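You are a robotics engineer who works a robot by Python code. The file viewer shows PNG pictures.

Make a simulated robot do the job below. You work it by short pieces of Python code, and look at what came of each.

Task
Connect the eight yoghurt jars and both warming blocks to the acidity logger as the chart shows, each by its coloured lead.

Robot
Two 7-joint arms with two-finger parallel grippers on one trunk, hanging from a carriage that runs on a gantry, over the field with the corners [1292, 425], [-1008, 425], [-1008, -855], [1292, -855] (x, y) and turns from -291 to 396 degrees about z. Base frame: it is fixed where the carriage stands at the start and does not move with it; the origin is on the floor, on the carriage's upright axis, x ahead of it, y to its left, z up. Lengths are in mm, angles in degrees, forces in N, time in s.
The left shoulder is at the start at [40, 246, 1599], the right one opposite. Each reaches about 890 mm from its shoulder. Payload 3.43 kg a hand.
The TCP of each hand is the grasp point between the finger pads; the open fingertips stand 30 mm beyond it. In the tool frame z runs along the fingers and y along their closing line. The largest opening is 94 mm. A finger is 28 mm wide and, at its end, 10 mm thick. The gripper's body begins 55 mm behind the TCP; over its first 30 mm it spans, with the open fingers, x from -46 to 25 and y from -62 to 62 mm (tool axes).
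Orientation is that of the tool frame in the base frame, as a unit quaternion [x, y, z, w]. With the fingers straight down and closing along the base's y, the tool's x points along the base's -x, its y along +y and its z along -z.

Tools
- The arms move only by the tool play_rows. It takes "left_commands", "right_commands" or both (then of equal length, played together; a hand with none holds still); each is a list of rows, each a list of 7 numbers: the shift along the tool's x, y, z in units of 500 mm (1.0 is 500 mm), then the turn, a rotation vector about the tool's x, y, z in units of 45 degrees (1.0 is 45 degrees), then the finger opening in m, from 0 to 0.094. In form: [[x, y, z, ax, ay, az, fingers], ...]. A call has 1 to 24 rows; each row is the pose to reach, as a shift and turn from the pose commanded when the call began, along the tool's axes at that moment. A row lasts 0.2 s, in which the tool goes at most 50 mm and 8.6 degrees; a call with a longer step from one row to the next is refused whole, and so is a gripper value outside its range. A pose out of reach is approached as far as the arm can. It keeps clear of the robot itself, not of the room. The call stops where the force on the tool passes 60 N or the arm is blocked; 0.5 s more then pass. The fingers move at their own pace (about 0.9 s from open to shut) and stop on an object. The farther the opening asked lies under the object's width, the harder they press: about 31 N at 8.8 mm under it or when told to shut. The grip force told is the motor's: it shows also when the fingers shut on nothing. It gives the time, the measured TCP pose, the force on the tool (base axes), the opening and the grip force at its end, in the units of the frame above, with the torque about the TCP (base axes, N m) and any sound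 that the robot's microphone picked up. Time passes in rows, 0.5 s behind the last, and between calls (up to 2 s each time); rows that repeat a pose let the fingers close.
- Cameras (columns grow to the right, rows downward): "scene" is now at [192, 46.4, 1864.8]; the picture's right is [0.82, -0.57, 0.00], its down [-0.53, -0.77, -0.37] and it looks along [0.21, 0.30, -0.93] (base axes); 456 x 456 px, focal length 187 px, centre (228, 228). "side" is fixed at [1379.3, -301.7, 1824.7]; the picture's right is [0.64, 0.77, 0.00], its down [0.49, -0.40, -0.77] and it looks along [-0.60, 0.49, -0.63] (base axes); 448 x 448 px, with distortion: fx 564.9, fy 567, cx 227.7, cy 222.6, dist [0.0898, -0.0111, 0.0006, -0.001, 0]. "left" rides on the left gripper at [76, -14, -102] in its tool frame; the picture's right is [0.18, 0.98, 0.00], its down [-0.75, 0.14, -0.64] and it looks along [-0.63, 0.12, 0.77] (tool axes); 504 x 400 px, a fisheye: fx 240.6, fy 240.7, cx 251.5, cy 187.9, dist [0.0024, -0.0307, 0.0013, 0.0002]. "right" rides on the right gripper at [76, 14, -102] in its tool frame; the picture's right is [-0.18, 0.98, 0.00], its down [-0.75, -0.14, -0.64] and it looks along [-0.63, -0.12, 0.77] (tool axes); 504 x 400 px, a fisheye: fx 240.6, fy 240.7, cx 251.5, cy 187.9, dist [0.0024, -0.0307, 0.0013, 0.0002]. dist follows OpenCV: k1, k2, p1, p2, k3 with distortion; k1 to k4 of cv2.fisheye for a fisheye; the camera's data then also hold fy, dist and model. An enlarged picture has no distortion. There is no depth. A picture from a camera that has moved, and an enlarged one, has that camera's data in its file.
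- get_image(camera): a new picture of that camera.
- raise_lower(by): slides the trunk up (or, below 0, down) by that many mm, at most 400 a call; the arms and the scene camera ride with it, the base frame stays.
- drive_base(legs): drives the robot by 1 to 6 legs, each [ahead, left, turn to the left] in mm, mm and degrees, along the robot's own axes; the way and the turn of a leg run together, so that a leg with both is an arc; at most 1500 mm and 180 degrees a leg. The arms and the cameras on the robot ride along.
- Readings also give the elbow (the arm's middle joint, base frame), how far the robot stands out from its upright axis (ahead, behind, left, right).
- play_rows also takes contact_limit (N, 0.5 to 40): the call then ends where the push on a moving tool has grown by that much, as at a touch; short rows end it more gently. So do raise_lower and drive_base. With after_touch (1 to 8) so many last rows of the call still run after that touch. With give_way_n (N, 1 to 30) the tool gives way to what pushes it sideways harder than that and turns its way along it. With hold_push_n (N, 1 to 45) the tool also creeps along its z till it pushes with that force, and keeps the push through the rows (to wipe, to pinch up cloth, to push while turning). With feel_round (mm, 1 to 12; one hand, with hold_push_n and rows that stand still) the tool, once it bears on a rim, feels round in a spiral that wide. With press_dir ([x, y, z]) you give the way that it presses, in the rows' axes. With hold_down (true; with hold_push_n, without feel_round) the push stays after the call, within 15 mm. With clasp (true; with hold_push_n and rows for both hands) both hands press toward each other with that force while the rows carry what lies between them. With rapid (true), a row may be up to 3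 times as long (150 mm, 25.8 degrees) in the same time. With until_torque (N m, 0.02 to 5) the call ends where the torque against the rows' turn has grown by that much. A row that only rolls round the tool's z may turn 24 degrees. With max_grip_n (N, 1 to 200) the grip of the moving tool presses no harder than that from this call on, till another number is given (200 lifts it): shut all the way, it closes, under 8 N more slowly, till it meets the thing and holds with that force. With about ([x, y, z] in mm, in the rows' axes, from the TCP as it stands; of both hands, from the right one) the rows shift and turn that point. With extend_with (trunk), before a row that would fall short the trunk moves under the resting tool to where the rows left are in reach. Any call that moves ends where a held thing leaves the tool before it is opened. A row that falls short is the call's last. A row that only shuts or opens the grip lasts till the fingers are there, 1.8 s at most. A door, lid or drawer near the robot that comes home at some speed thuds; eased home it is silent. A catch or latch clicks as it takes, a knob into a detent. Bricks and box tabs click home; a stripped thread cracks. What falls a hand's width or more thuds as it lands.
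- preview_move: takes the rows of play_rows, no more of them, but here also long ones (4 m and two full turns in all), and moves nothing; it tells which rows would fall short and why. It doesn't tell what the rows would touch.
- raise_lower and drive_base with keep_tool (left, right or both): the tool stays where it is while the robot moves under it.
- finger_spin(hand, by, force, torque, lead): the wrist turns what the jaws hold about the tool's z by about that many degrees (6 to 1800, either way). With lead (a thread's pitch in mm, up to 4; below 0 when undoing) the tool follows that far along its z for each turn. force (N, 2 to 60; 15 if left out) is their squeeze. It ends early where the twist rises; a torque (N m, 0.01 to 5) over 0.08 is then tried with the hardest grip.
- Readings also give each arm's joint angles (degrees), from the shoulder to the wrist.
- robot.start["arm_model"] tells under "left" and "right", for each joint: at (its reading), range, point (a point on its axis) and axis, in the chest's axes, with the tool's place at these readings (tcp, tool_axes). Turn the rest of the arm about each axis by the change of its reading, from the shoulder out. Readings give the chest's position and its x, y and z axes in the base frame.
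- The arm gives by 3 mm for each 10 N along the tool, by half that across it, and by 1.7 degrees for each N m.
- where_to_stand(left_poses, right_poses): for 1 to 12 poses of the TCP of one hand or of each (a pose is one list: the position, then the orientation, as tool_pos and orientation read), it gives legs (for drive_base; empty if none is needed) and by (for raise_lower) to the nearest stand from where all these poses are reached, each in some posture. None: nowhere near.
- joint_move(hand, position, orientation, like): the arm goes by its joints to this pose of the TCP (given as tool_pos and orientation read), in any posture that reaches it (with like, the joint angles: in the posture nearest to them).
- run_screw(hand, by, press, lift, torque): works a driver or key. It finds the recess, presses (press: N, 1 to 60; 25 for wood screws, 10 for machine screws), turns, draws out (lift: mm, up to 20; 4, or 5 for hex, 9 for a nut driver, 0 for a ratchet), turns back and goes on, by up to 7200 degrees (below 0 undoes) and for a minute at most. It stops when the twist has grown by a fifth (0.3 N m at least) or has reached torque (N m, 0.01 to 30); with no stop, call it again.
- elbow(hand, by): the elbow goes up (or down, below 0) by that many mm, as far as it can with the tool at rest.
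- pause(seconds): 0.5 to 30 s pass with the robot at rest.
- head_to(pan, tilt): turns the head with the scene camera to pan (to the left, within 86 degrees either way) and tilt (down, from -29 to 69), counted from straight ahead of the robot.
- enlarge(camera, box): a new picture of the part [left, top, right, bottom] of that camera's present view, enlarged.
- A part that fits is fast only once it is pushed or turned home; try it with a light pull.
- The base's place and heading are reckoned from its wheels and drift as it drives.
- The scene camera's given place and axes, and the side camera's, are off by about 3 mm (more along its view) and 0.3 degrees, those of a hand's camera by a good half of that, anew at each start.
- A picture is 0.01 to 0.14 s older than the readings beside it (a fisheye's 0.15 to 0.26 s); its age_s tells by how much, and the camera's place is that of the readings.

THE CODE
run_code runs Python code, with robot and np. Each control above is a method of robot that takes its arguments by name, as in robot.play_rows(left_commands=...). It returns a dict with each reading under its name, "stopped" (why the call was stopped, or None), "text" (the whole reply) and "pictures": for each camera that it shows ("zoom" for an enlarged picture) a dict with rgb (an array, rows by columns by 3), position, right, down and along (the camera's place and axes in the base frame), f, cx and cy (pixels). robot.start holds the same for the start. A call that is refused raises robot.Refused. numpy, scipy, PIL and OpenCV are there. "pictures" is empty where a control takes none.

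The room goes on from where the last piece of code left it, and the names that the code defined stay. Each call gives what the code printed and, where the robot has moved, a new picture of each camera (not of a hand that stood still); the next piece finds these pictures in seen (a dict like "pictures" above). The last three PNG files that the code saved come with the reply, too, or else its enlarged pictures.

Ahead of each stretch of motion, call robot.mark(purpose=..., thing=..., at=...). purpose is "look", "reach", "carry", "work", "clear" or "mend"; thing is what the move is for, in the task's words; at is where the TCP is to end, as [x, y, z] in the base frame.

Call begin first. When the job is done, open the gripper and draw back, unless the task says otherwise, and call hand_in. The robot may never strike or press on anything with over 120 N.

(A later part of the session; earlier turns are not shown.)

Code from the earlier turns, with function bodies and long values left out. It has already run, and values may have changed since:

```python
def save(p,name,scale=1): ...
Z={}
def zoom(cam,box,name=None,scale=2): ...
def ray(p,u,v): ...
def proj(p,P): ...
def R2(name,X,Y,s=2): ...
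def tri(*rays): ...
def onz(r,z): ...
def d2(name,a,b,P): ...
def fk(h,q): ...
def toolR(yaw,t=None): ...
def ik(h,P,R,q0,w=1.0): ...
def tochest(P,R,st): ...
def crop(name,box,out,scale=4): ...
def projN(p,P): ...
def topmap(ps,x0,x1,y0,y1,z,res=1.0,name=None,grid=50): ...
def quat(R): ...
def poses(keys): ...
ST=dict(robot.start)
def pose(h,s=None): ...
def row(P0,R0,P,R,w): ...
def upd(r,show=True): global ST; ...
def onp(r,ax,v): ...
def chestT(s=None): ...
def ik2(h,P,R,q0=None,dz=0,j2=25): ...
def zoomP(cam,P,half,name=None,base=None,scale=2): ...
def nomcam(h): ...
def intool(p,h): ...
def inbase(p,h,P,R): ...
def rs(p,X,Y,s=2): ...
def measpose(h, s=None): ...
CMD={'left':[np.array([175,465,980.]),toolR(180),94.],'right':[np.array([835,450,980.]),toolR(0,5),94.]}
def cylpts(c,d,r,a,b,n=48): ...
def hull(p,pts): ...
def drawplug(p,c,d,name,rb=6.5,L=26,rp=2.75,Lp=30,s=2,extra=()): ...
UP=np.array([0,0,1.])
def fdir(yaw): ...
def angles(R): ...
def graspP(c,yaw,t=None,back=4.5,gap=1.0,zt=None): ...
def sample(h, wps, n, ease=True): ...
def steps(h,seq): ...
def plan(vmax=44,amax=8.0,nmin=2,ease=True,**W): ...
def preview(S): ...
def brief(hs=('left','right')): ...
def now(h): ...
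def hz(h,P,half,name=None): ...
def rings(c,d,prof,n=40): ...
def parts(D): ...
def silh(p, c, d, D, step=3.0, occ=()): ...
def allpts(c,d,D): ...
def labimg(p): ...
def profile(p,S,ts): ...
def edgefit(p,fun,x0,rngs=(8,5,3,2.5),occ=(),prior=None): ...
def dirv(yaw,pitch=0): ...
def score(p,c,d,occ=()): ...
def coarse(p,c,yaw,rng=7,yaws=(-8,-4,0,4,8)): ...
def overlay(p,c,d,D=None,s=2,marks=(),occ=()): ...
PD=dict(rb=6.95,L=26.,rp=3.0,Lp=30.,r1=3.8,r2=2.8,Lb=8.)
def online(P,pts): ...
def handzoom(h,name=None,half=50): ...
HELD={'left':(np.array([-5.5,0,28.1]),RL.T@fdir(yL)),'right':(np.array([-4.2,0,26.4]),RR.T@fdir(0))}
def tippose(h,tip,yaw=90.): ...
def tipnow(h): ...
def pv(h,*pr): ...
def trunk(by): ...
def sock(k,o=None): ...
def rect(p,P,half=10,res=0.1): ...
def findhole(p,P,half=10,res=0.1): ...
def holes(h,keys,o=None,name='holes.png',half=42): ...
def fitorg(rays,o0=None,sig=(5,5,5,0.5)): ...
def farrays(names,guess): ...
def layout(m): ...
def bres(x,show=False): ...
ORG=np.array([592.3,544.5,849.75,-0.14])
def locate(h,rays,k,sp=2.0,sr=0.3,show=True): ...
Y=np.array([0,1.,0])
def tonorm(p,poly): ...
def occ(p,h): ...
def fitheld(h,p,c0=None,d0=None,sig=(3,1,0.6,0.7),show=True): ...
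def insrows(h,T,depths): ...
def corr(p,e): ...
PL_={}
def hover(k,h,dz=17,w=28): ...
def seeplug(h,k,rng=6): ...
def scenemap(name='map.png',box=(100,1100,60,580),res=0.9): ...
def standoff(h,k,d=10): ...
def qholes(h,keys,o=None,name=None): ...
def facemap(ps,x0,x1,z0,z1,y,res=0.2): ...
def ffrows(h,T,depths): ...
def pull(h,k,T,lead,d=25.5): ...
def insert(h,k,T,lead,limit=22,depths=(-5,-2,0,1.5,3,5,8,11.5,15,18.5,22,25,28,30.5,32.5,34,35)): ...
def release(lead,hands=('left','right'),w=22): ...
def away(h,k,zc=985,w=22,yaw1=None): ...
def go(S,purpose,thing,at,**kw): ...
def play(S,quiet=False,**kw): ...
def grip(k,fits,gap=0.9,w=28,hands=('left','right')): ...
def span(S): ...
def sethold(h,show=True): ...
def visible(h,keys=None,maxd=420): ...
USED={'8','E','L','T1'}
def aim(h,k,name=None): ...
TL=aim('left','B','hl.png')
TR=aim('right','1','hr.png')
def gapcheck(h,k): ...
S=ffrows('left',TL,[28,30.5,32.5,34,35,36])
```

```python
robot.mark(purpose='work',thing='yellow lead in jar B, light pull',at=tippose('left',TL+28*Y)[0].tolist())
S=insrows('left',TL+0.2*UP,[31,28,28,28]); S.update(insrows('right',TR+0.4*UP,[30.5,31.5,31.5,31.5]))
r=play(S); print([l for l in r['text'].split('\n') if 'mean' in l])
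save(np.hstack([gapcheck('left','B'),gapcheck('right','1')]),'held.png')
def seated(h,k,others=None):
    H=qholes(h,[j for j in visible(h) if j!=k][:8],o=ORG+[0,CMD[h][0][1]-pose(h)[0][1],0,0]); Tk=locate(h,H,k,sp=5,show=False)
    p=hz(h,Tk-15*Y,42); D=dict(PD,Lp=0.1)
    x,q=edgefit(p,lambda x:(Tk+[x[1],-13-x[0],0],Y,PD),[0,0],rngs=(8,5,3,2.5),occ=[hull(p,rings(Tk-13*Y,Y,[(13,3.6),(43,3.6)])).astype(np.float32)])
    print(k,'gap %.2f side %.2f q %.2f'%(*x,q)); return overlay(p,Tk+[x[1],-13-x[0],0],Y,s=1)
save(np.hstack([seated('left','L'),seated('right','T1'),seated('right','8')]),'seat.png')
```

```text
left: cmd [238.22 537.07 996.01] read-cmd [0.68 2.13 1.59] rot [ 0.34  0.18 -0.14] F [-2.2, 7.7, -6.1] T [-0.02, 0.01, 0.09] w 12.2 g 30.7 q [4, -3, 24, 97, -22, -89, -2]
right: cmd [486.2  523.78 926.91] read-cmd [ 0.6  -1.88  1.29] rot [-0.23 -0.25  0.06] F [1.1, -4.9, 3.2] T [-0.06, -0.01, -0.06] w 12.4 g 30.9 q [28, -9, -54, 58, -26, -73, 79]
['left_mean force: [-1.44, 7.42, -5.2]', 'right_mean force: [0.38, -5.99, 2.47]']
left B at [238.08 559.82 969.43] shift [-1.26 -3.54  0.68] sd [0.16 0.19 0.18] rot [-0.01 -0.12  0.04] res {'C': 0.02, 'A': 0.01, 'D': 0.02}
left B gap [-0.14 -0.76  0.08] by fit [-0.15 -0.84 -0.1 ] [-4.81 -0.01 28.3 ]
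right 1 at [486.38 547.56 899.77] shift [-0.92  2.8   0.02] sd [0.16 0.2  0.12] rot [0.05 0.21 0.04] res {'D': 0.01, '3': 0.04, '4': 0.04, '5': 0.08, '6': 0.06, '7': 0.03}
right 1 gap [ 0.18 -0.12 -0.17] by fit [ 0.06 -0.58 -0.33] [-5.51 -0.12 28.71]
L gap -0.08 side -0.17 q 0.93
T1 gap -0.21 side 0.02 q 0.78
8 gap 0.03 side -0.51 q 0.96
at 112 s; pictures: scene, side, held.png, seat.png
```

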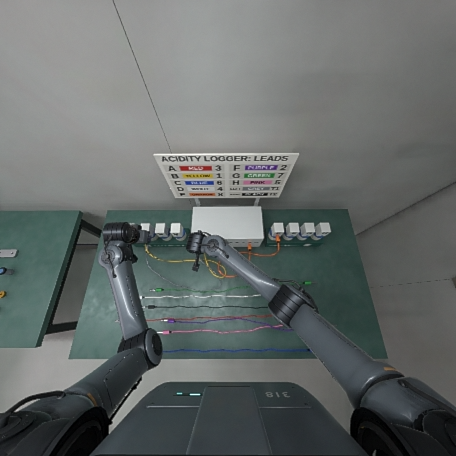

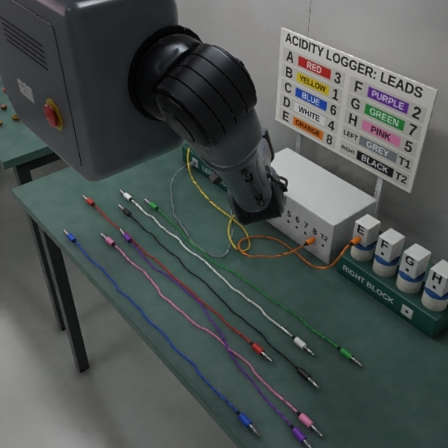

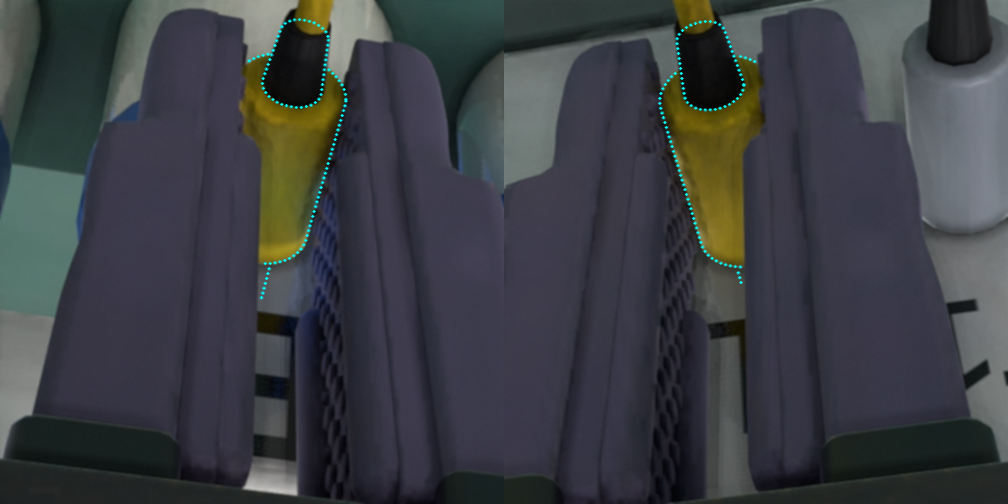

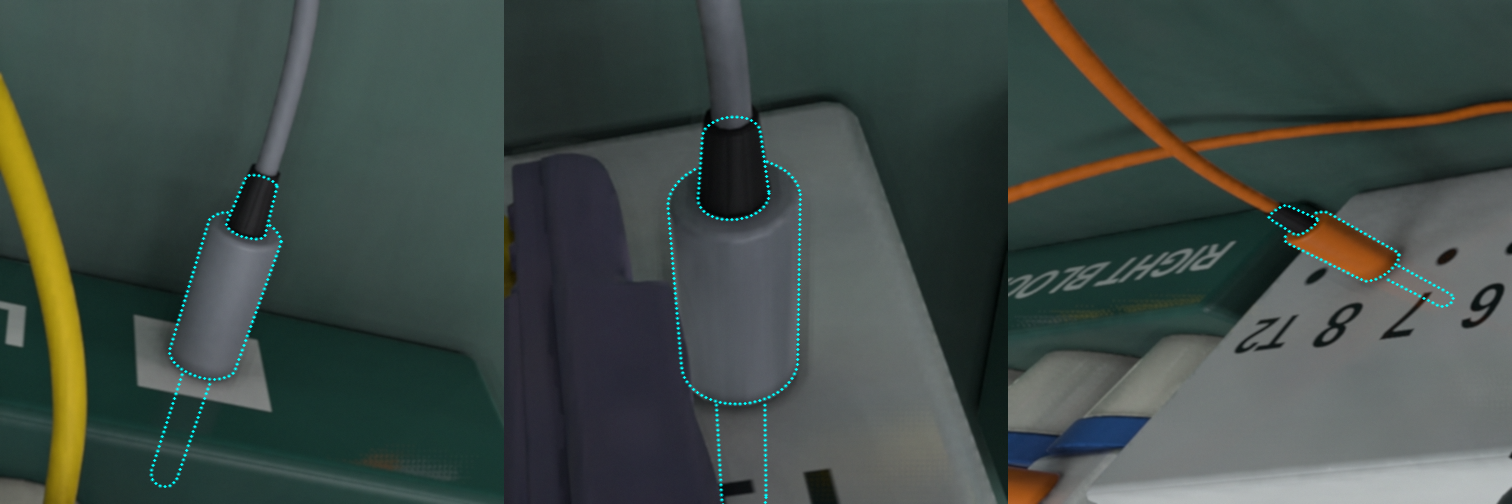

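```python
USED|={'B','1'}
robot.mark(purpose='clear',thing='yellow lead',at=(CMD['left'][0]+30*UP).tolist())
S={'left':[(*tippose('left',TL+31*Y+0.3*UP),w) for w in (0,21)],'right':[(*tippose('right',TR+30*Y+0.4*UP),w) for w in (0,21)]}
play(S)
if ST['left_width']>19 and ST['right_width']>19:
    S=plan(left=away('left','green',zc=1000,w=21),right=away('right','green',zc=1000,w=21))
    go(S,'reach','green lead',S['left'][-1][0])
```

```text
left: cmd [238.22 540.07 996.11] read-cmd [1.58 0.43 1.99] rot [ 0.18  0.18 -0.14] F [-0.2, 0.0, -0.3] T [-0.01, 0.01, 0.01] w 20.6 g 0.1 q [4, -3, 24, 97, -22, -89, -2]
right: cmd [486.2  522.28 926.91] read-cmd [ 0.8  -1.98 -0.11] rot [-0.23 -0.25  0.06] F [-0.5, 0.6, -0.1] T [0.04, 0.01, -0.01] w 20.6 g 0.1 q [28, -9, -54, 58, -26, -73, 79]
27 rows: every row is in reach
left: cmd [292.56 341.44 899.76] read-cmd [-0.06  1.76 -0.06] rot [ 0.27  0.06 -0.34] F [-0.1, 0.4, -0.2] T [-0.03, 0.01, -0.03] w 28.8 g 0.0 q [-25, 17, -12, 108, 15, -83, 95]
right: cmd [948.56 367.27 899.76] read-cmd [0.74 0.73 0.64] rot [-0.08 -0.29  0.39] F [0.2, 0.4, 0.0] T [-0.02, 0.01, 0.0] w 28.5 g 0.1 q [-22, 14, 1, 104, -6, -82, 98]
at 120 s; pictures: scene, right, left, side
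```

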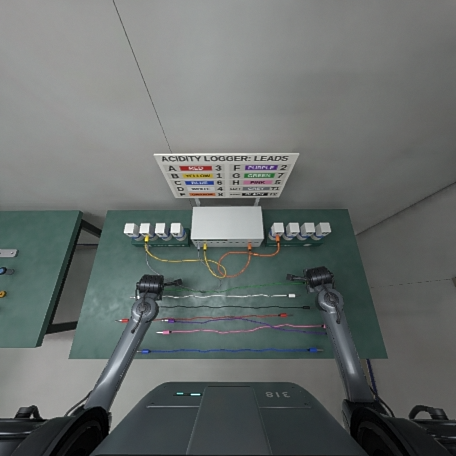

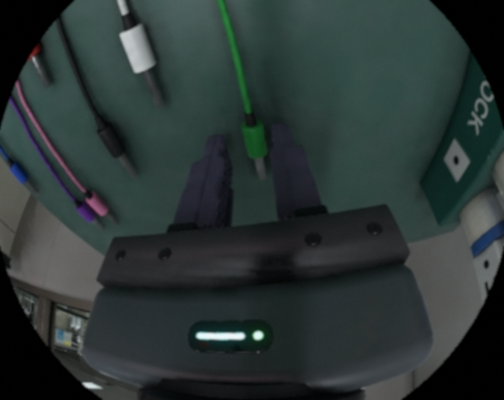

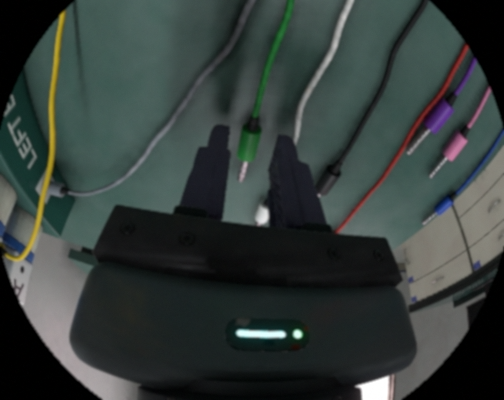

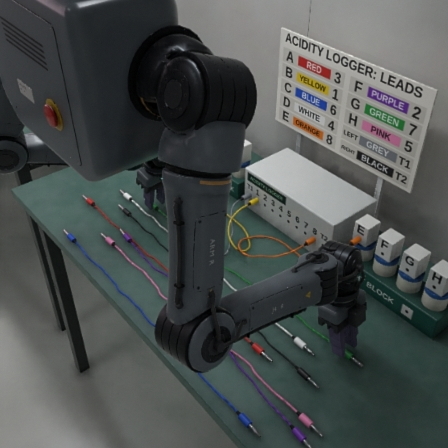

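```python
fl=seeplug('left','green'); fr=seeplug('right','green'); save(np.hstack([fl[2],fr[2]]),'fit.png')
scenemap()
```

```text
left green fixed z [279.66 341.44 181.58] 0.77 free z [279.18 341.34 855.94 181.83] 0.79
right green fixed z [959.39 369.92   1.9 ] 0.96 free z [959.75 369.89 856.07   1.92] 0.96
at 120 s; pictures: fit.png, map.png
```

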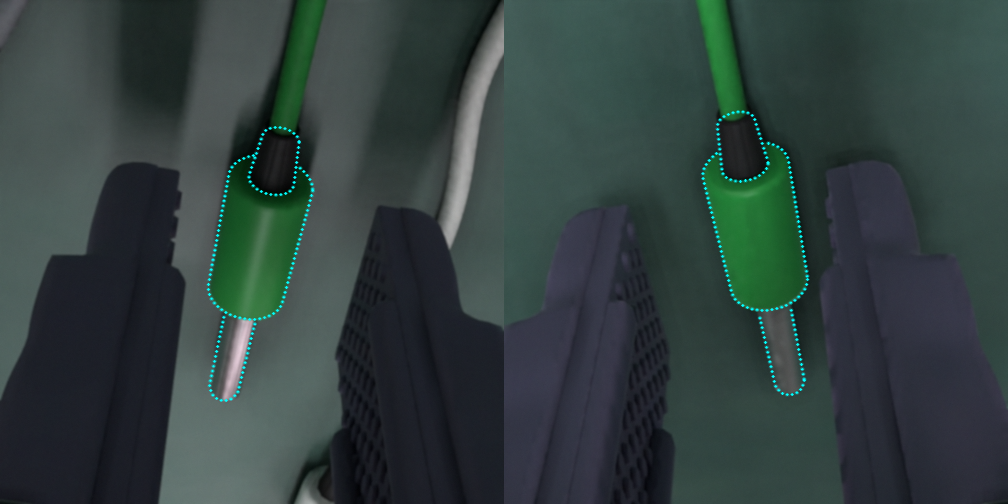

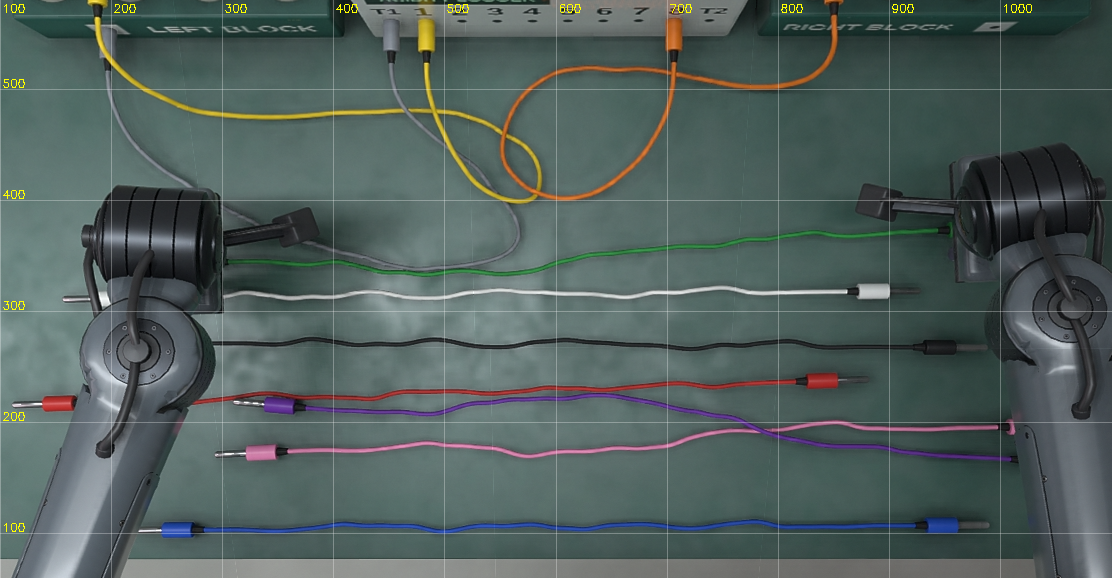

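```python
OFFS={'left':np.array([-1.0,-0.8,0.3]),'right':np.array([-0.7,0.6,0.0])}
def carry(kl,kr,ym=420,hz_=125):
    W={}
    for h,k in(('left',kl),('right',kr)):
        P0,R0,_=CMD[h]; P,R=standoff(h,k); y0=angles(R0)[0]; y0=y0 if y0<270 else y0-360; sg=1 if h=='left' else -1
        zt=max(P[2]+4,882+hz_) if abs(P[0]-P0[0])>150 else max(P[2]+4,882+90)
        f=lambda s:P0[0]+(P[0]-P0[0])*s
        ym_=max(ym,P0[1])
        W[h]=[(0.1,P0+[4*sg,2,26],R0,0),(0.3,[f(0.2)+6*sg,P0[1]+(ym_-P0[1])*0.45,882+(zt-882)*0.75],toolR(y0+(90-y0)*0.22),0),
              (0.62,[f(0.72),ym_,zt],toolR(y0+(90-y0)*0.75),0),(0.87,[f(0.985),P[1]-22,P[2]+(zt-P[2])*0.3],R,0),(1,P,R,0)]
    return W
ok=grip('green',{'left':fl[1],'right':fr[1]},w=25)
S=plan(vmax=42,**carry('7','G')); print(span(S).round())
if ok: go(S,'carry','green lead',S['left'][-1][0])
```

```text
down [[-0.7, -1.0, -0.1], [-0.9, 0.3, 0.3]]
left: cmd [289.91 341.68 882.09] read-cmd [-0.41  0.72  1.01] rot [0.2  0.06 0.11] F [0.7, -1.4, 0.0] T [-0.04, 0.0, 0.0] w 13.0 g 31.0 q [-24, 15, -11, 104, 14, -81, 94]
right: cmd [949.02 369.53 882.22] read-cmd [ 0.48  0.47 -0.02] rot [-0.21 -0.18  0.13] F [0.5, -0.3, 0.0] T [0.02, 0.02, -0.02] w 12.5 g 31.1 q [-21, 14, -1, 100, -5, -80, 98]
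left held fit [-4.59 -0.14 27.01] pitch off -0.2 height off 1.0 -> tip [-46.18   0.    36.8 ]
right held fit [-5.27  0.02 26.98] pitch off -0.4 height off 1.2 -> tip [-47.    -0.    36.89]
[640. 639. 637. 635. 632. 625. 613. 595. 575. 554. 533. 509. 482. 454. 427. 402. 380. 359. 338. 319. 304. 294. 289. 287. 287. 286. 287. 287.]
27 rows: every row is in reach
left: cmd [666.3  480.69 926.44] read-cmd [ 1.4  -0.09 -0.24] rot [ 0.26  0.42 -0.12] F [0.1, 0.1, 0.2] T [-0.02, -0.02, -0.01] w 13.0 g 31.2 q [17, -1, -52, 75, -15, -79, 67]
right: cmd [944.64 498.6  995.06] read-cmd [0.56 1.5  0.34] rot [ 0.1  -0.06 -0.17] F [-0.1, 0.8, -0.2] T [0.03, 0.01, -0.01] w 12.5 g 31.0 q [2, -6, 30, 102, -51, -90, 20]
at 128 s; pictures: scene, right, left, side, held.png
```

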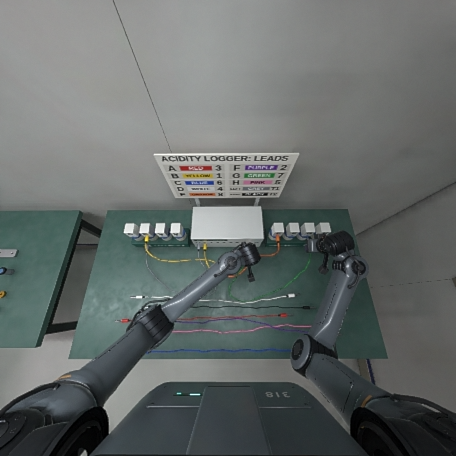

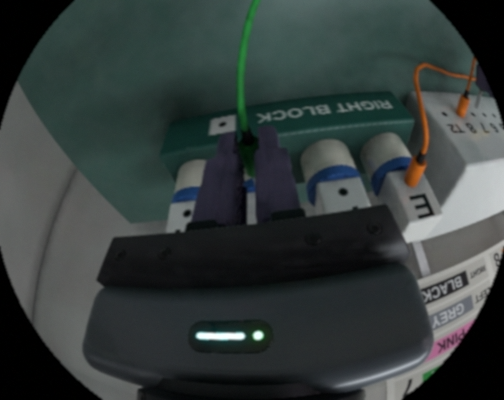

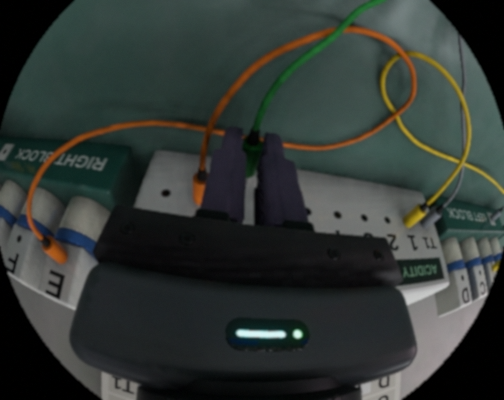

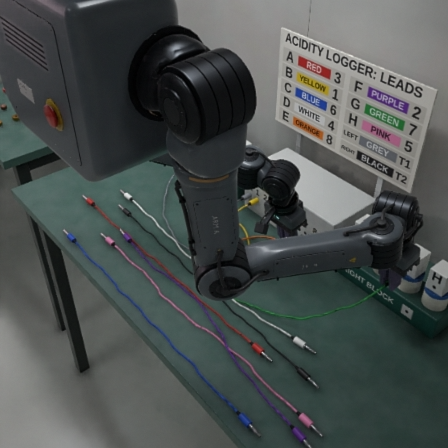

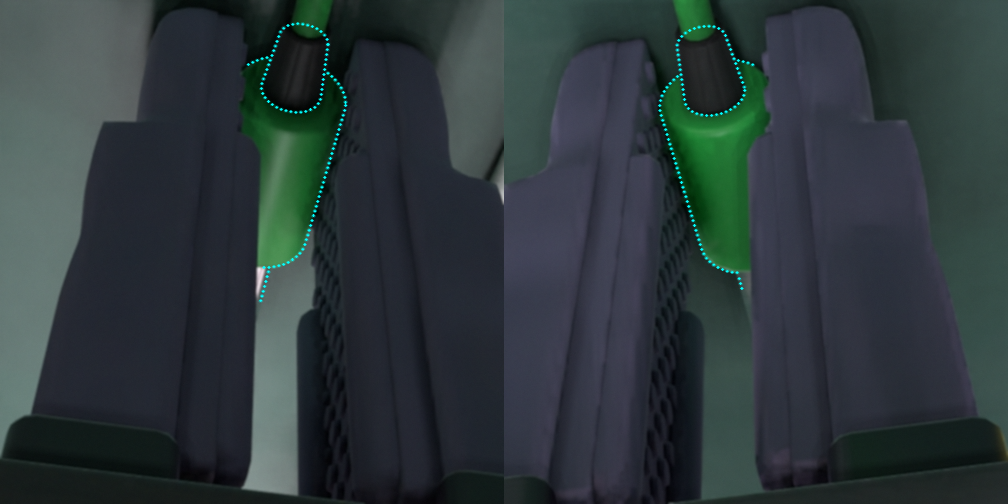

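```python
TL=aim('left','7','hl.png'); TR=aim('right','G','hr.png')
```

```text
left 7 at [665.9  544.59 899.91] shift [-1.4   0.28  0.16] sd [0.12 0.16 0.11] rot [ 0.02 -0.41  0.38] res {'T2': 0.08, '5': 0.06, '4': 0.02, '3': 0.04, '2': 0.03, 'F': 0.07, 'D': 0.1}
left held fit [-5.44 -0.01 28.5 ] pitch off -0.5 height off -0.2 -> tip [-46.38   0.    37.27]
   err [-0.4  10.79  0.27]
right G at [945.36 562.55 969.37] shift [0.02 0.91 0.62] sd [0.13 0.27 0.2 ] rot [-0.16 -0.01  0.15] res {'F': 0.11, 'H': 0.04, 'R': 0.04, 'T2': 0.09, '7': 0.06}
right held fit [-5.9  -0.01 28.09] pitch off -0.0 height off 0.2 -> tip [-47.03  -0.    37.27]
   err [ 0.72 10.21  0.98]
at 128 s; pictures: hl.png, hr.png
```

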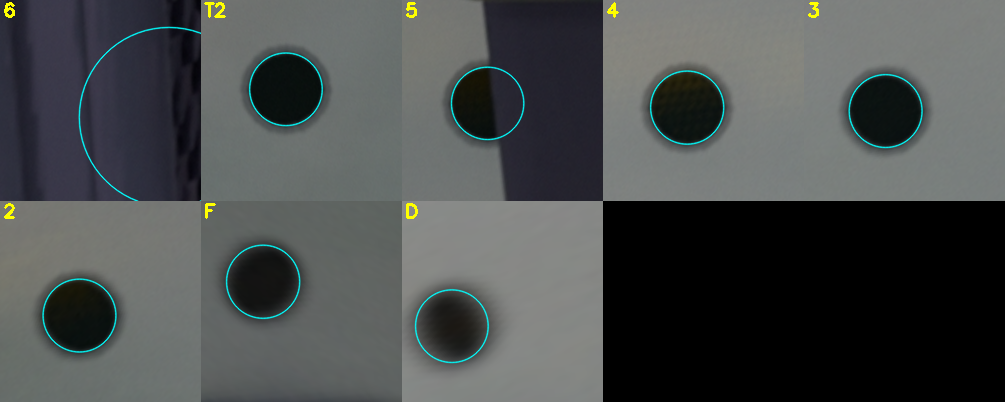

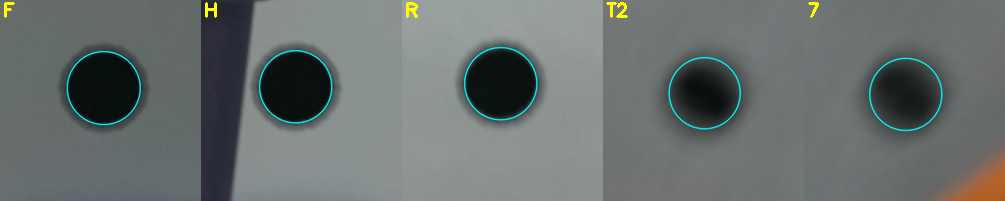

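```python
Z['rblock_ref']=[hz('right',sock('R')+[dx,0,0],45) for dx in (-150,-80,0)]; Z['rblock_T']=locate('right',qholes('right',['F','H','R','T2']),'R')
def insert(h,k,T,lead,limit=22,depths=(-5,-2,0,1.5,3,5,8,11.5,15,18.5,22,25,28,30.5,32.5,34,35.5),w=21):
    robot.mark(purpose='work',thing=f'{lead} lead into socket {k}',at=tippose(h,T+29*Y)[0].tolist())
    r=play(ffrows(h,T,depths),contact_limit=limit,quiet=True)
    dep=(tipnow(h)-T)[1]; F=ST[h+'_force']; snap='snap' in r['text']; print(h,k,'depth %.1f'%dep,'F',F,'snap',snap)
    if not snap: return False
    d=max(dep-(abs(F[1])+3.5)/2.1,25.5)
    robot.mark(purpose='work',thing=f'{lead} lead in socket {k}, light pull',at=tippose(h,T+d*Y)[0].tolist())
    play(insrows(h,T+0.3*UP,[d+2,d]),quiet=True); F=ST[h+'_force']; print('   pull d %.1f F'%d,F)
    if F[1]<1.5:
        d-=1.3; play(insrows(h,T+0.3*UP,[d]),quiet=True); F=ST[h+'_force']; print('   pull d %.1f F'%d,F)
    if F[1]<1.5: return False
    robot.mark(purpose='clear',thing=f'{lead} lead',at=tippose(h,T+29*Y)[0].tolist())
    P,R=tippose(h,T+0.3*UP+(d+1+F[1]/3)*Y); play({h:[(P,R,0),(P,R,w)]},quiet=True)
    USED.add(k); print('   open',ST[h+'_width'],ST[h+'_force']); return ST[h+'_width']>w-2.5
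ok=insert('left','7',TL,'green')
if ok: ok=insert('right','G',TR,'green')
brief()
```

```text
right R at [978.39 544.33 878.41] shift [0.09 0.77 0.66] sd [0.11 0.28 0.22] rot [-0.16 -0.    0.16] res {'F': 0.11, 'H': 0.04, 'R': 0.05, 'T2': 0.07}
  >> heard: snap
left 7 depth 35.5 F [-0.9, -12.3, 3.4] snap True
   pull d 28.0 F [-0.2, 0.8, -0.8]
   pull d 26.7 F [-0.1, 3.6, -2.2]
   open 20.6 [-0.4, -0.5, -0.1]
  >> heard: snap
right G depth 35.5 F [-1.9, -13.0, 1.4] snap True
   pull d 27.6 F [1.1, 1.9, -1.5]
   open 20.7 [-0.5, -0.7, 0.4]
left: cmd [665.9  520.35 927.02] read-cmd [1.1  0.15 0.38] rot [ 0.26  0.26 -0.14] F [0.3, 0.6, 0.0] T [-0.01, 0.0, 0.01] w 20.6 g 0.2 q [22, -4, -49, 68, -18, -76, 67]
right: cmd [945.36 538.08 996.35] read-cmd [0.24 0.22 0.55] rot [ 0.09 -0.07 -0.09] F [-0.5, -0.7, 0.4] T [-0.04, 0.0, 0.01] w 20.7 g 0.0 q [6, -2, 26, 95, -48, -89, 22]
at 140 s; pictures: scene, right, left, side, 500_zoom.png, 501_zoom.png, 502_zoom.png
```

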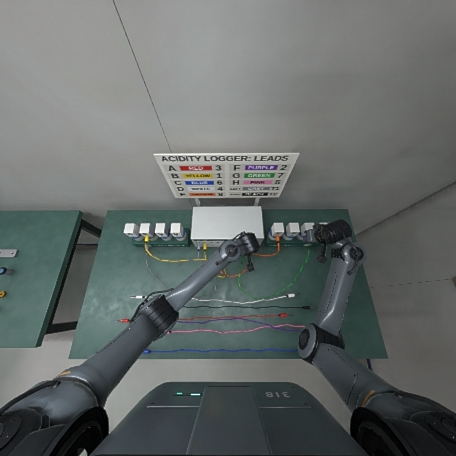

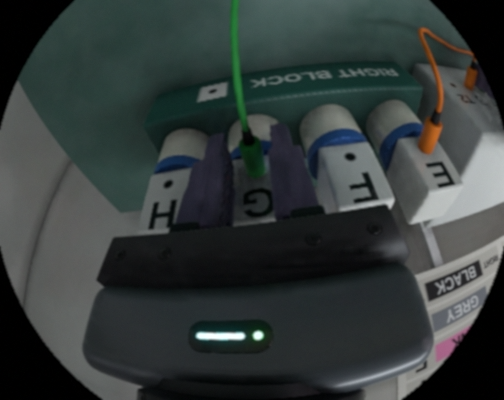

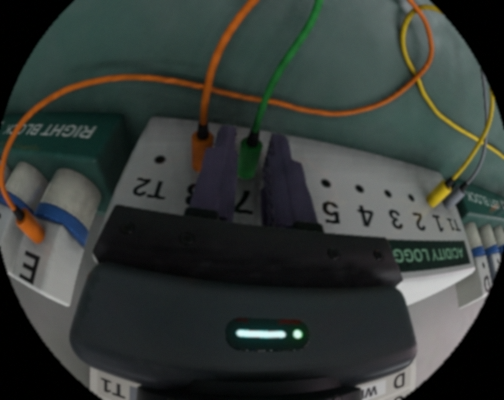

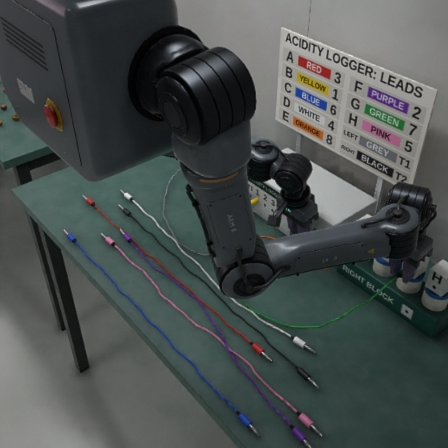

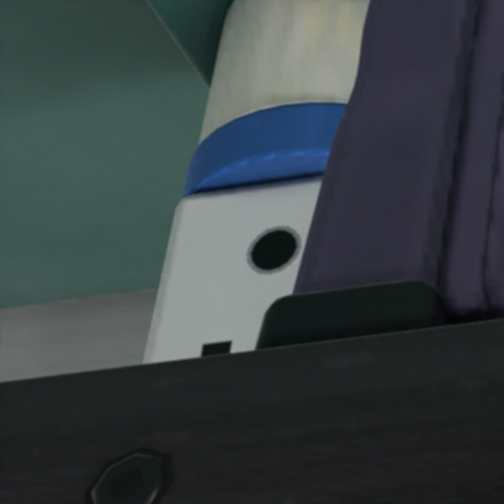

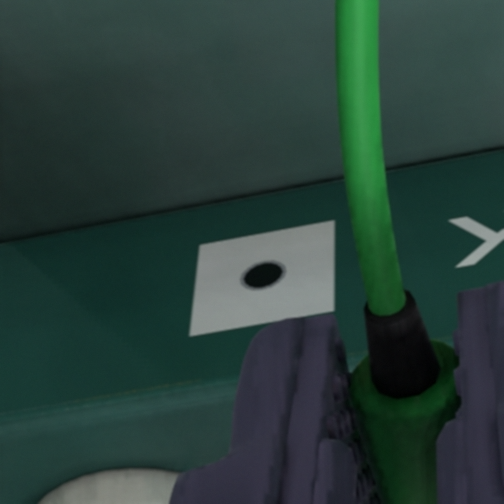

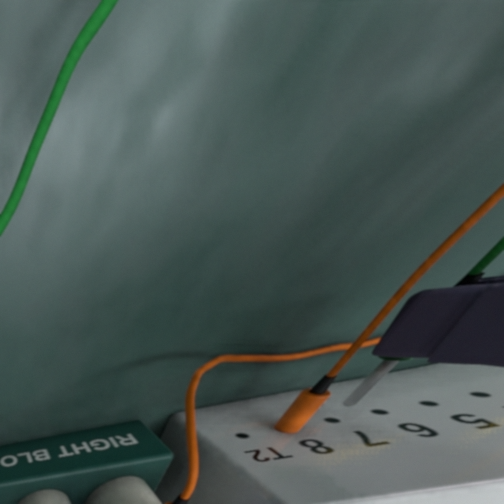

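```python
def sceneplug(k,h,rng=10,c0=None,yaws=(-9,-6,-3,0,3,6,9)):
    x,y,yaw=PL_[k,h] if c0 is None else c0; c0=np.array([x,y,857.]); p0=robot.get_image(camera='scene')['pictures']['scene']; u,v=proj(p0,c0); p=zoom('scene',[u-38,v-38,u+38,v+38])
    c,yy=coarse(p,c0,yaw,rng=rng,yaws=yaws); xx,q=edgefit(p,lambda x:(np.array([x[0],x[1],857.]),dirv(x[2]),PD),[c[0],c[1],yy],rngs=(3,2))
    print(k,h,xx,'diff',xx-PL_[k,h],'q %.2f'%q); return xx
for k in('white','black','red','purple','pink','blue'):
    for h in('left','right'): sceneplug(k,h)
scenemap()
```

```text
white left [202.3  312.24 181.7 ] diff [3.87 1.84 1.52] q 0.69
white right [881.73 318.54   8.01] diff [5.25 4.27 7.78] q 0.91
black left [254.17 259.46 167.24] diff [ -3.91 -10.37 -11.36] q 0.79
black right [943.34 267.78  -0.35] diff [6.44 4.11 0.52] q 0.99
red left [155.86 217.72 180.96] diff [ 2.4   1.06 -0.61] q 0.80
red right [837.41 237.74   1.01] diff [ 5.8   3.22 -0.48] q 0.93
purple left [352.71 204.19 177.89] diff [  3.03 -10.31   5.08] q 0.81
purple right [1024.54  163.64  -15.65] diff [  3.12   0.88 -11.79] q 0.82
pink left [338.05 171.53 190.65] diff [ 3.16 -0.99  8.67] q 0.68
pink right [1007.8   188.64  -12.09] diff [ -2.26  -4.39 -13.19] q 0.88
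blue left [270.18 104.29 184.46] diff [10.94  1.14  4.02] q 0.66
blue right [930.09 113.26   9.17] diff [-6.3   7.85  8.98] q 0.83
at 140 s; pictures: map.png
```

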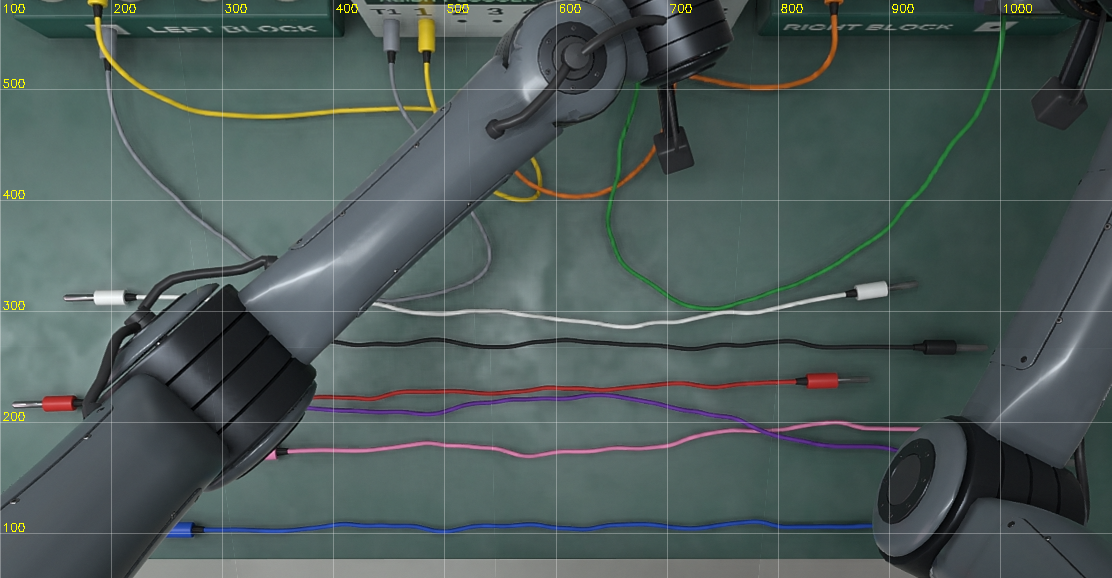

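```python
PL_['white','left']=np.array([197.5,311,181.5]); PL_['white','right']=np.array([876,316.8,8.])
S=plan(left=away('left','white',zc=995,w=21),right=away('right','white',zc=1010,w=21))
go(S,'reach','white lead',S['left'][-1][0])
```

```text
27 rows: every row is in reach
left: cmd [208.23 311.28 899.76] read-cmd [-0.33  1.52 -0.76] rot [ 0.15  0.06 -0.02] F [0.1, -0.1, -0.9] T [-0.01, 0.02, -0.01] w 28.4 g 0.0 q [-30, 7, 10, 108, 6, -78, 80]
right: cmd [865.37 315.31 899.76] read-cmd [ 0.93  0.89 -0.06] rot [-0.19  0.13  0.28] F [-0.3, -0.7, -0.1] T [0.02, 0.02, -0.03] w 28.6 g 0.0 q [-25, 24, -16, 111, -18, -82, 125]
at 146 s; pictures: scene, right, left, side
```

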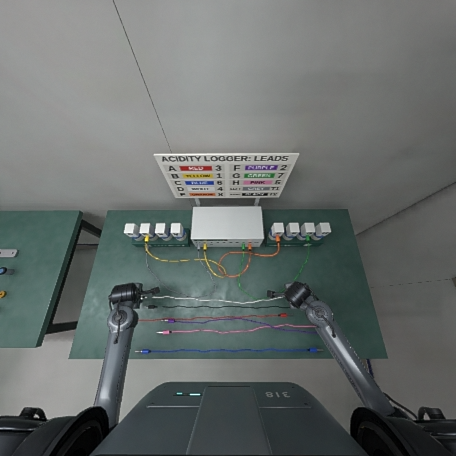

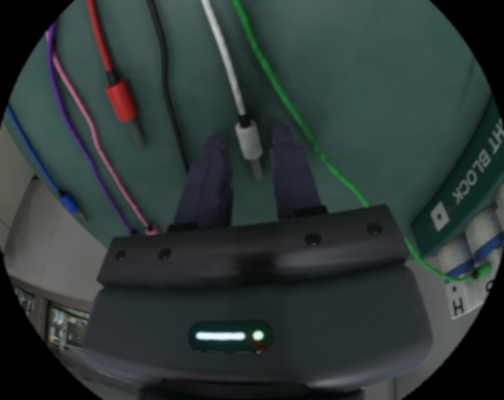

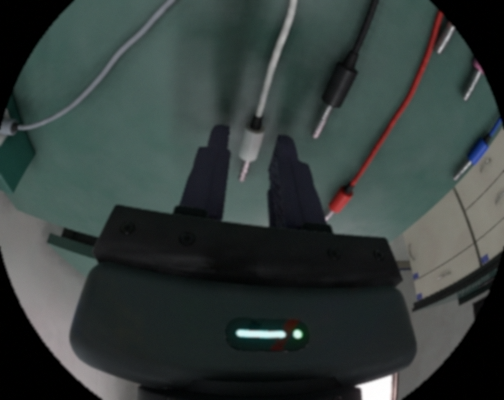

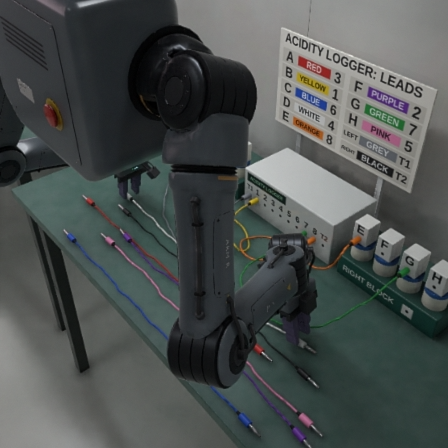

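```python
fl=seeplug('left','white'); fr=seeplug('right','white'); save(np.hstack([fl[2],fr[2]]),'fit.png')
scenemap()
```

```text
left white fixed z [196.44 309.77 180.03] 0.79 free z [196.82 309.85 856.97 180.  ] 0.81
right white fixed z [876.64 315.36   8.39] 0.97 free z [876.62 315.36 856.53   8.39] 0.97
at 146 s; pictures: fit.png, map.png
```

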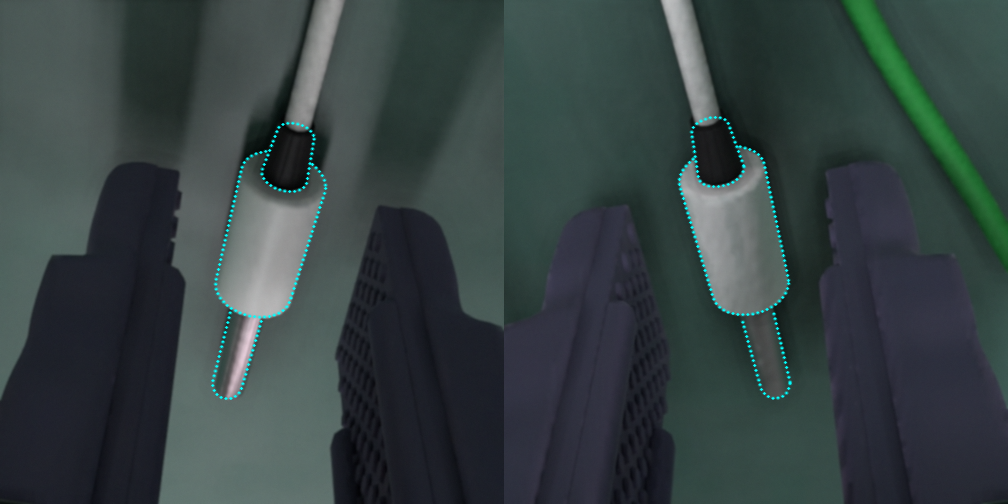

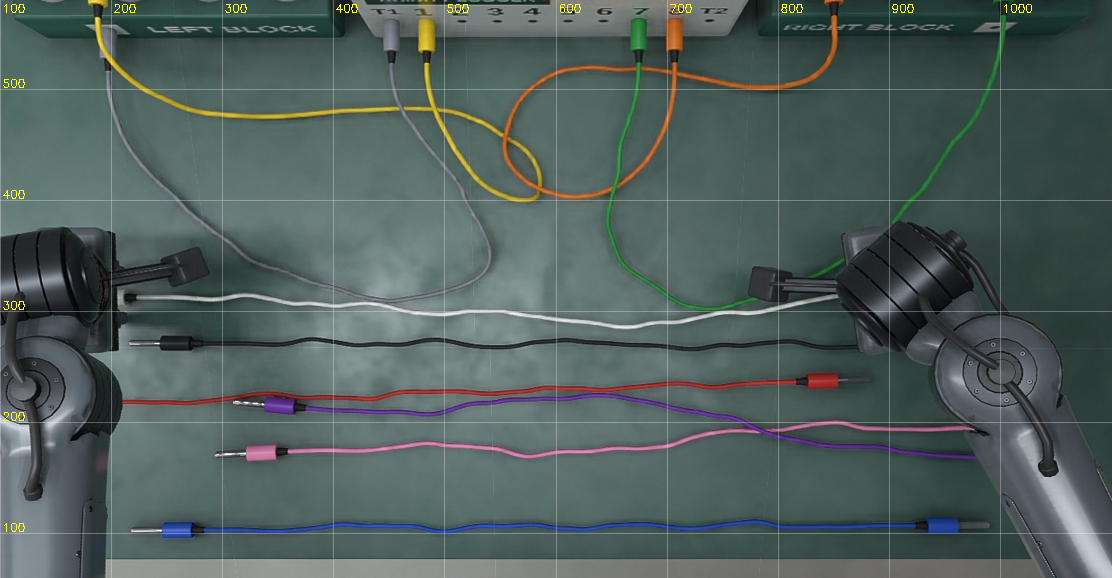

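```python
fl[1][2]=(fl[1][2]+856)/2; fl[1][0]-=0.4
ok=grip('white',{'left':fl[1],'right':fr[1]},w=24)
S=plan(vmax=42,**carry('D','4',ym=425,hz_=150)); print(span(S).round())
if ok: go(S,'carry','white lead',S['left'][-1][0])
```

```text
down [[0.2, -0.2, -0.6], [0.5, 0.1, -0.3]]
left: cmd [207.16 309.85 882.64] read-cmd [ 0.34  1.55 -0.34] rot [ 0.09  0.06 -0.24] F [0.0, 0.3, -0.3] T [-0.01, -0.02, 0.01] w 12.6 g 31.5 q [-30, 8, 10, 105, 2, -76, 83]
right: cmd [865.99 313.79 882.68] read-cmd [ 0.61  0.71 -0.78] rot [-0.36  0.23  0.34] F [-0.1, 0.6, 0.6] T [0.03, 0.01, 0.02] w 12.6 g 31.0 q [-24, 26, -19, 108, -17, -79, 126]
left held fit [-4.34 -0.05 27.77] pitch off -0.4 height off 0.3 -> tip [-45.54   0.    36.92]
right held fit [-6.08  0.04 27.87] pitch off -0.9 height off 0.7 -> tip [-47.51  -0.    37.21]
[639. 639. 637. 634. 630. 620. 604. 582. 557. 532. 504. 472. 437. 402. 369. 339. 313. 287. 262. 242. 228. 220. 218. 217. 217. 218. 218.]
26 rows: every row is in reach
left: cmd [370.34 500.02 995.7 ] read-cmd [ 1.76  2.18 -0.6 ] rot [0.26 0.24 0.03] F [-1.0, 0.0, -0.4] T [-0.03, 0.01, 0.01] w 12.6 g 31.5 q [-6, 0, 2, 107, -25, -88, 24]
right: cmd [576.6  480.93 926.27] read-cmd [1.   0.87 0.23] rot [ 0.02  0.18 -0.14] F [0.7, 0.7, -0.2] T [-0.02, 0.0, 0.01] w 12.6 g 31.4 q [18, 5, -50, 79, -39, -76, 88]
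at 154 s; pictures: scene, right, left, side, held.png
```

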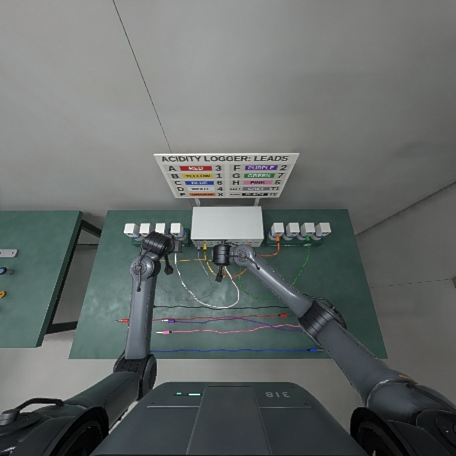

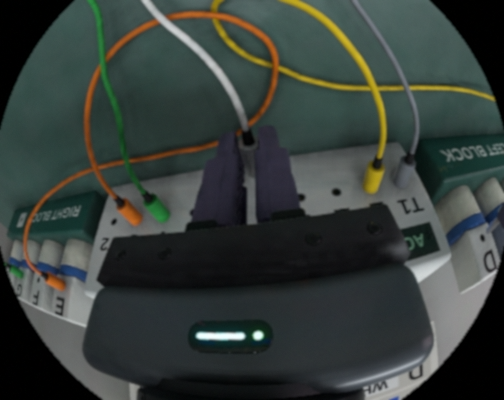

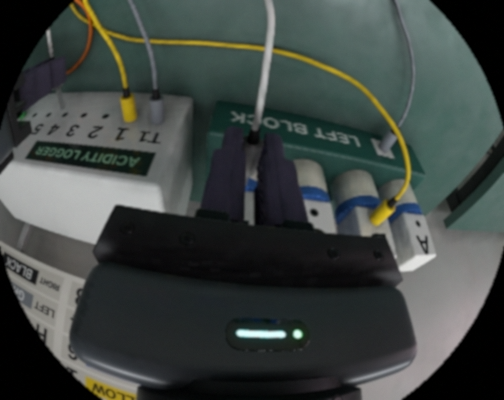

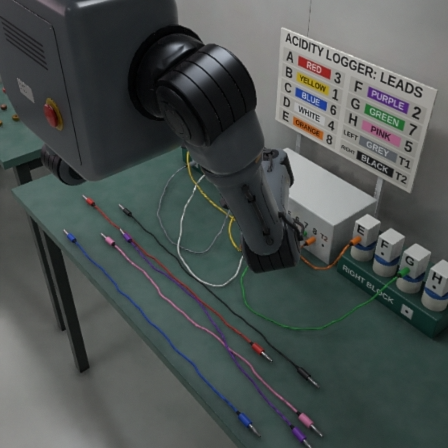

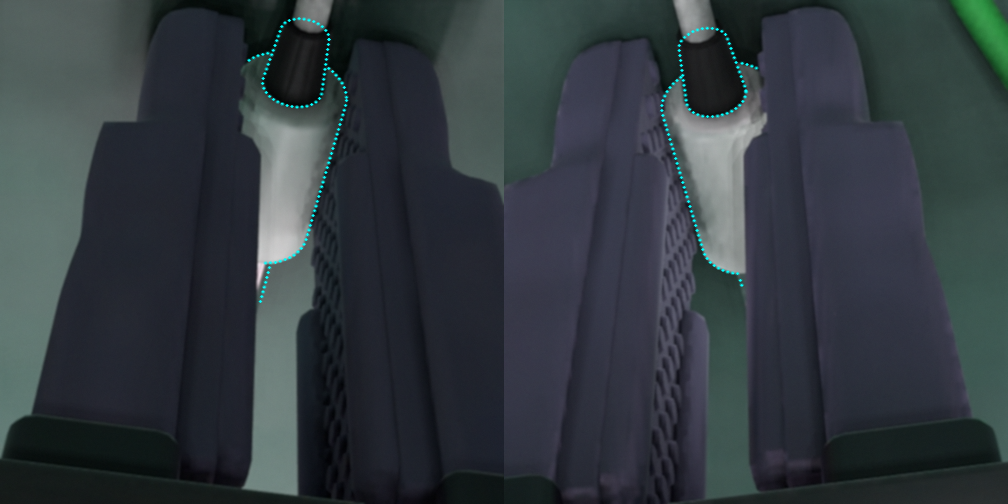

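```python
TL=aim('left','D','hl.png'); TR=aim('right','4','hr.png')
```

```text
left D at [370.1  562.34 970.1 ] shift [-1.25 -0.7   1.35] sd [0.19 0.21 0.13] rot [ 0.04 -0.29  0.13] res {'C': 0.03, '2': 0.1, '3': 0.02, 'A': 0.04, '4': 0.09, '6': 0.1}
left held fit [-4.1  -0.16 27.3 ] pitch off -0.8 height off 0.8 -> tip [-45.59   0.    36.76]
   err [-0.25 10.08  0.87]
right 4 at [576.99 545.05 899.94] shift [-0.31  0.52  0.19] sd [0.11 0.2  0.13] rot [ 0.03 -0.2   0.15] res {'3': 0.07, '2': 0.04, 'T2': 0.09, 'D': 0.11, 'F': 0.11}
right held fit [-6.04  0.06 28.34] pitch off 0.4 height off -0.1 -> tip [-46.97  -0.    37.37]
   err [ 0.39 10.41  0.46]
at 154 s; pictures: hl.png, hr.png
```

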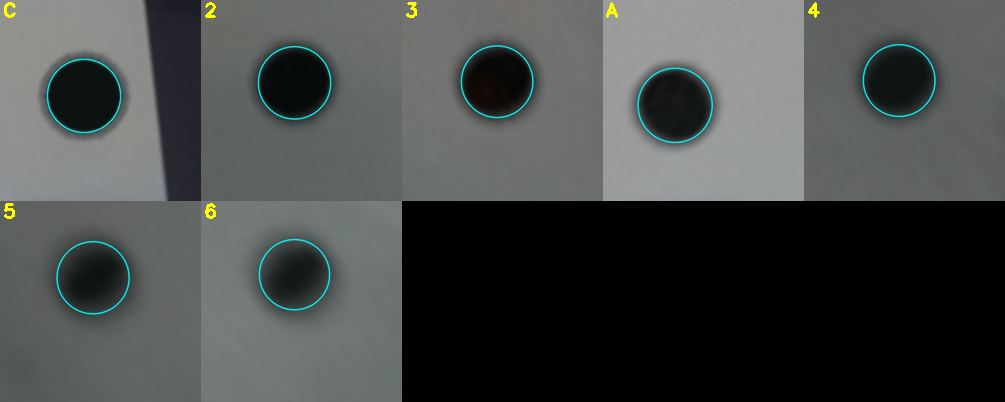

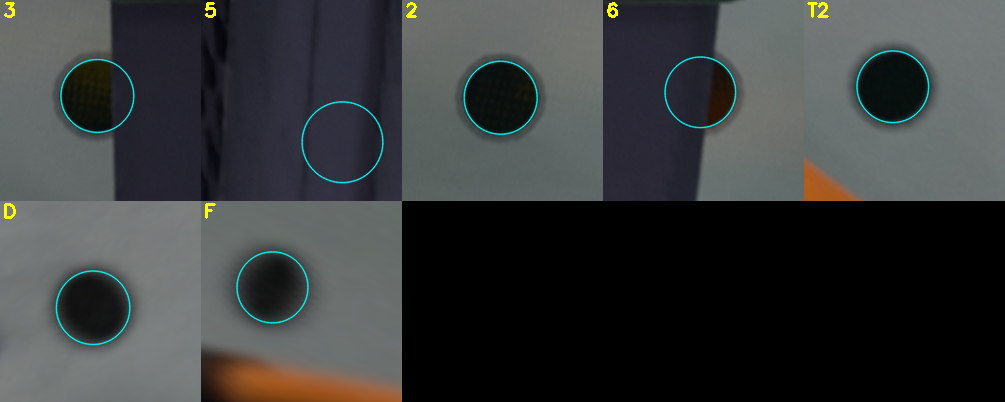

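```python
ok=insert('left','D',TL,'white')
if ok: ok=insert('right','4',TR,'white')
brief(); scenemap()
```

```text
>> heard: snap
left D depth 35.5 F [-0.3, -12.7, 1.3] snap True
   pull d 27.8 F [-0.8, 1.3, -2.5]
   pull d 26.5 F [-0.6, 5.8, -5.6]
   open 20.6 [0.1, 0.1, 0.8]
  >> heard: snap
right 4 depth 35.5 F [0.4, -11.9, 3.4] snap True
   pull d 28.2 F [0.4, 3.2, -0.3]
   open 20.6 [0.1, 0.2, 0.2]
left: cmd [370.1  539.52 996.87] read-cmd [0.8  0.38 0.23] rot [0.34 0.16 0.02] F [-0.3, -0.3, 0.1] T [-0.03, 0.03, 0.0] w 20.6 g 0.0 q [1, 1, 1, 100, -24, -88, 23]
right: cmd [576.99 521.58 927.03] read-cmd [ 0.51 -0.98  0.57] rot [-0.07 -0.07 -0.09] F [0.1, 0.2, 0.2] T [0.01, -0.03, -0.01] w 20.6 g 0.0 q [23, 3, -48, 72, -38, -74, 84]
at 166 s; pictures: scene, right, left, side, map.png
```

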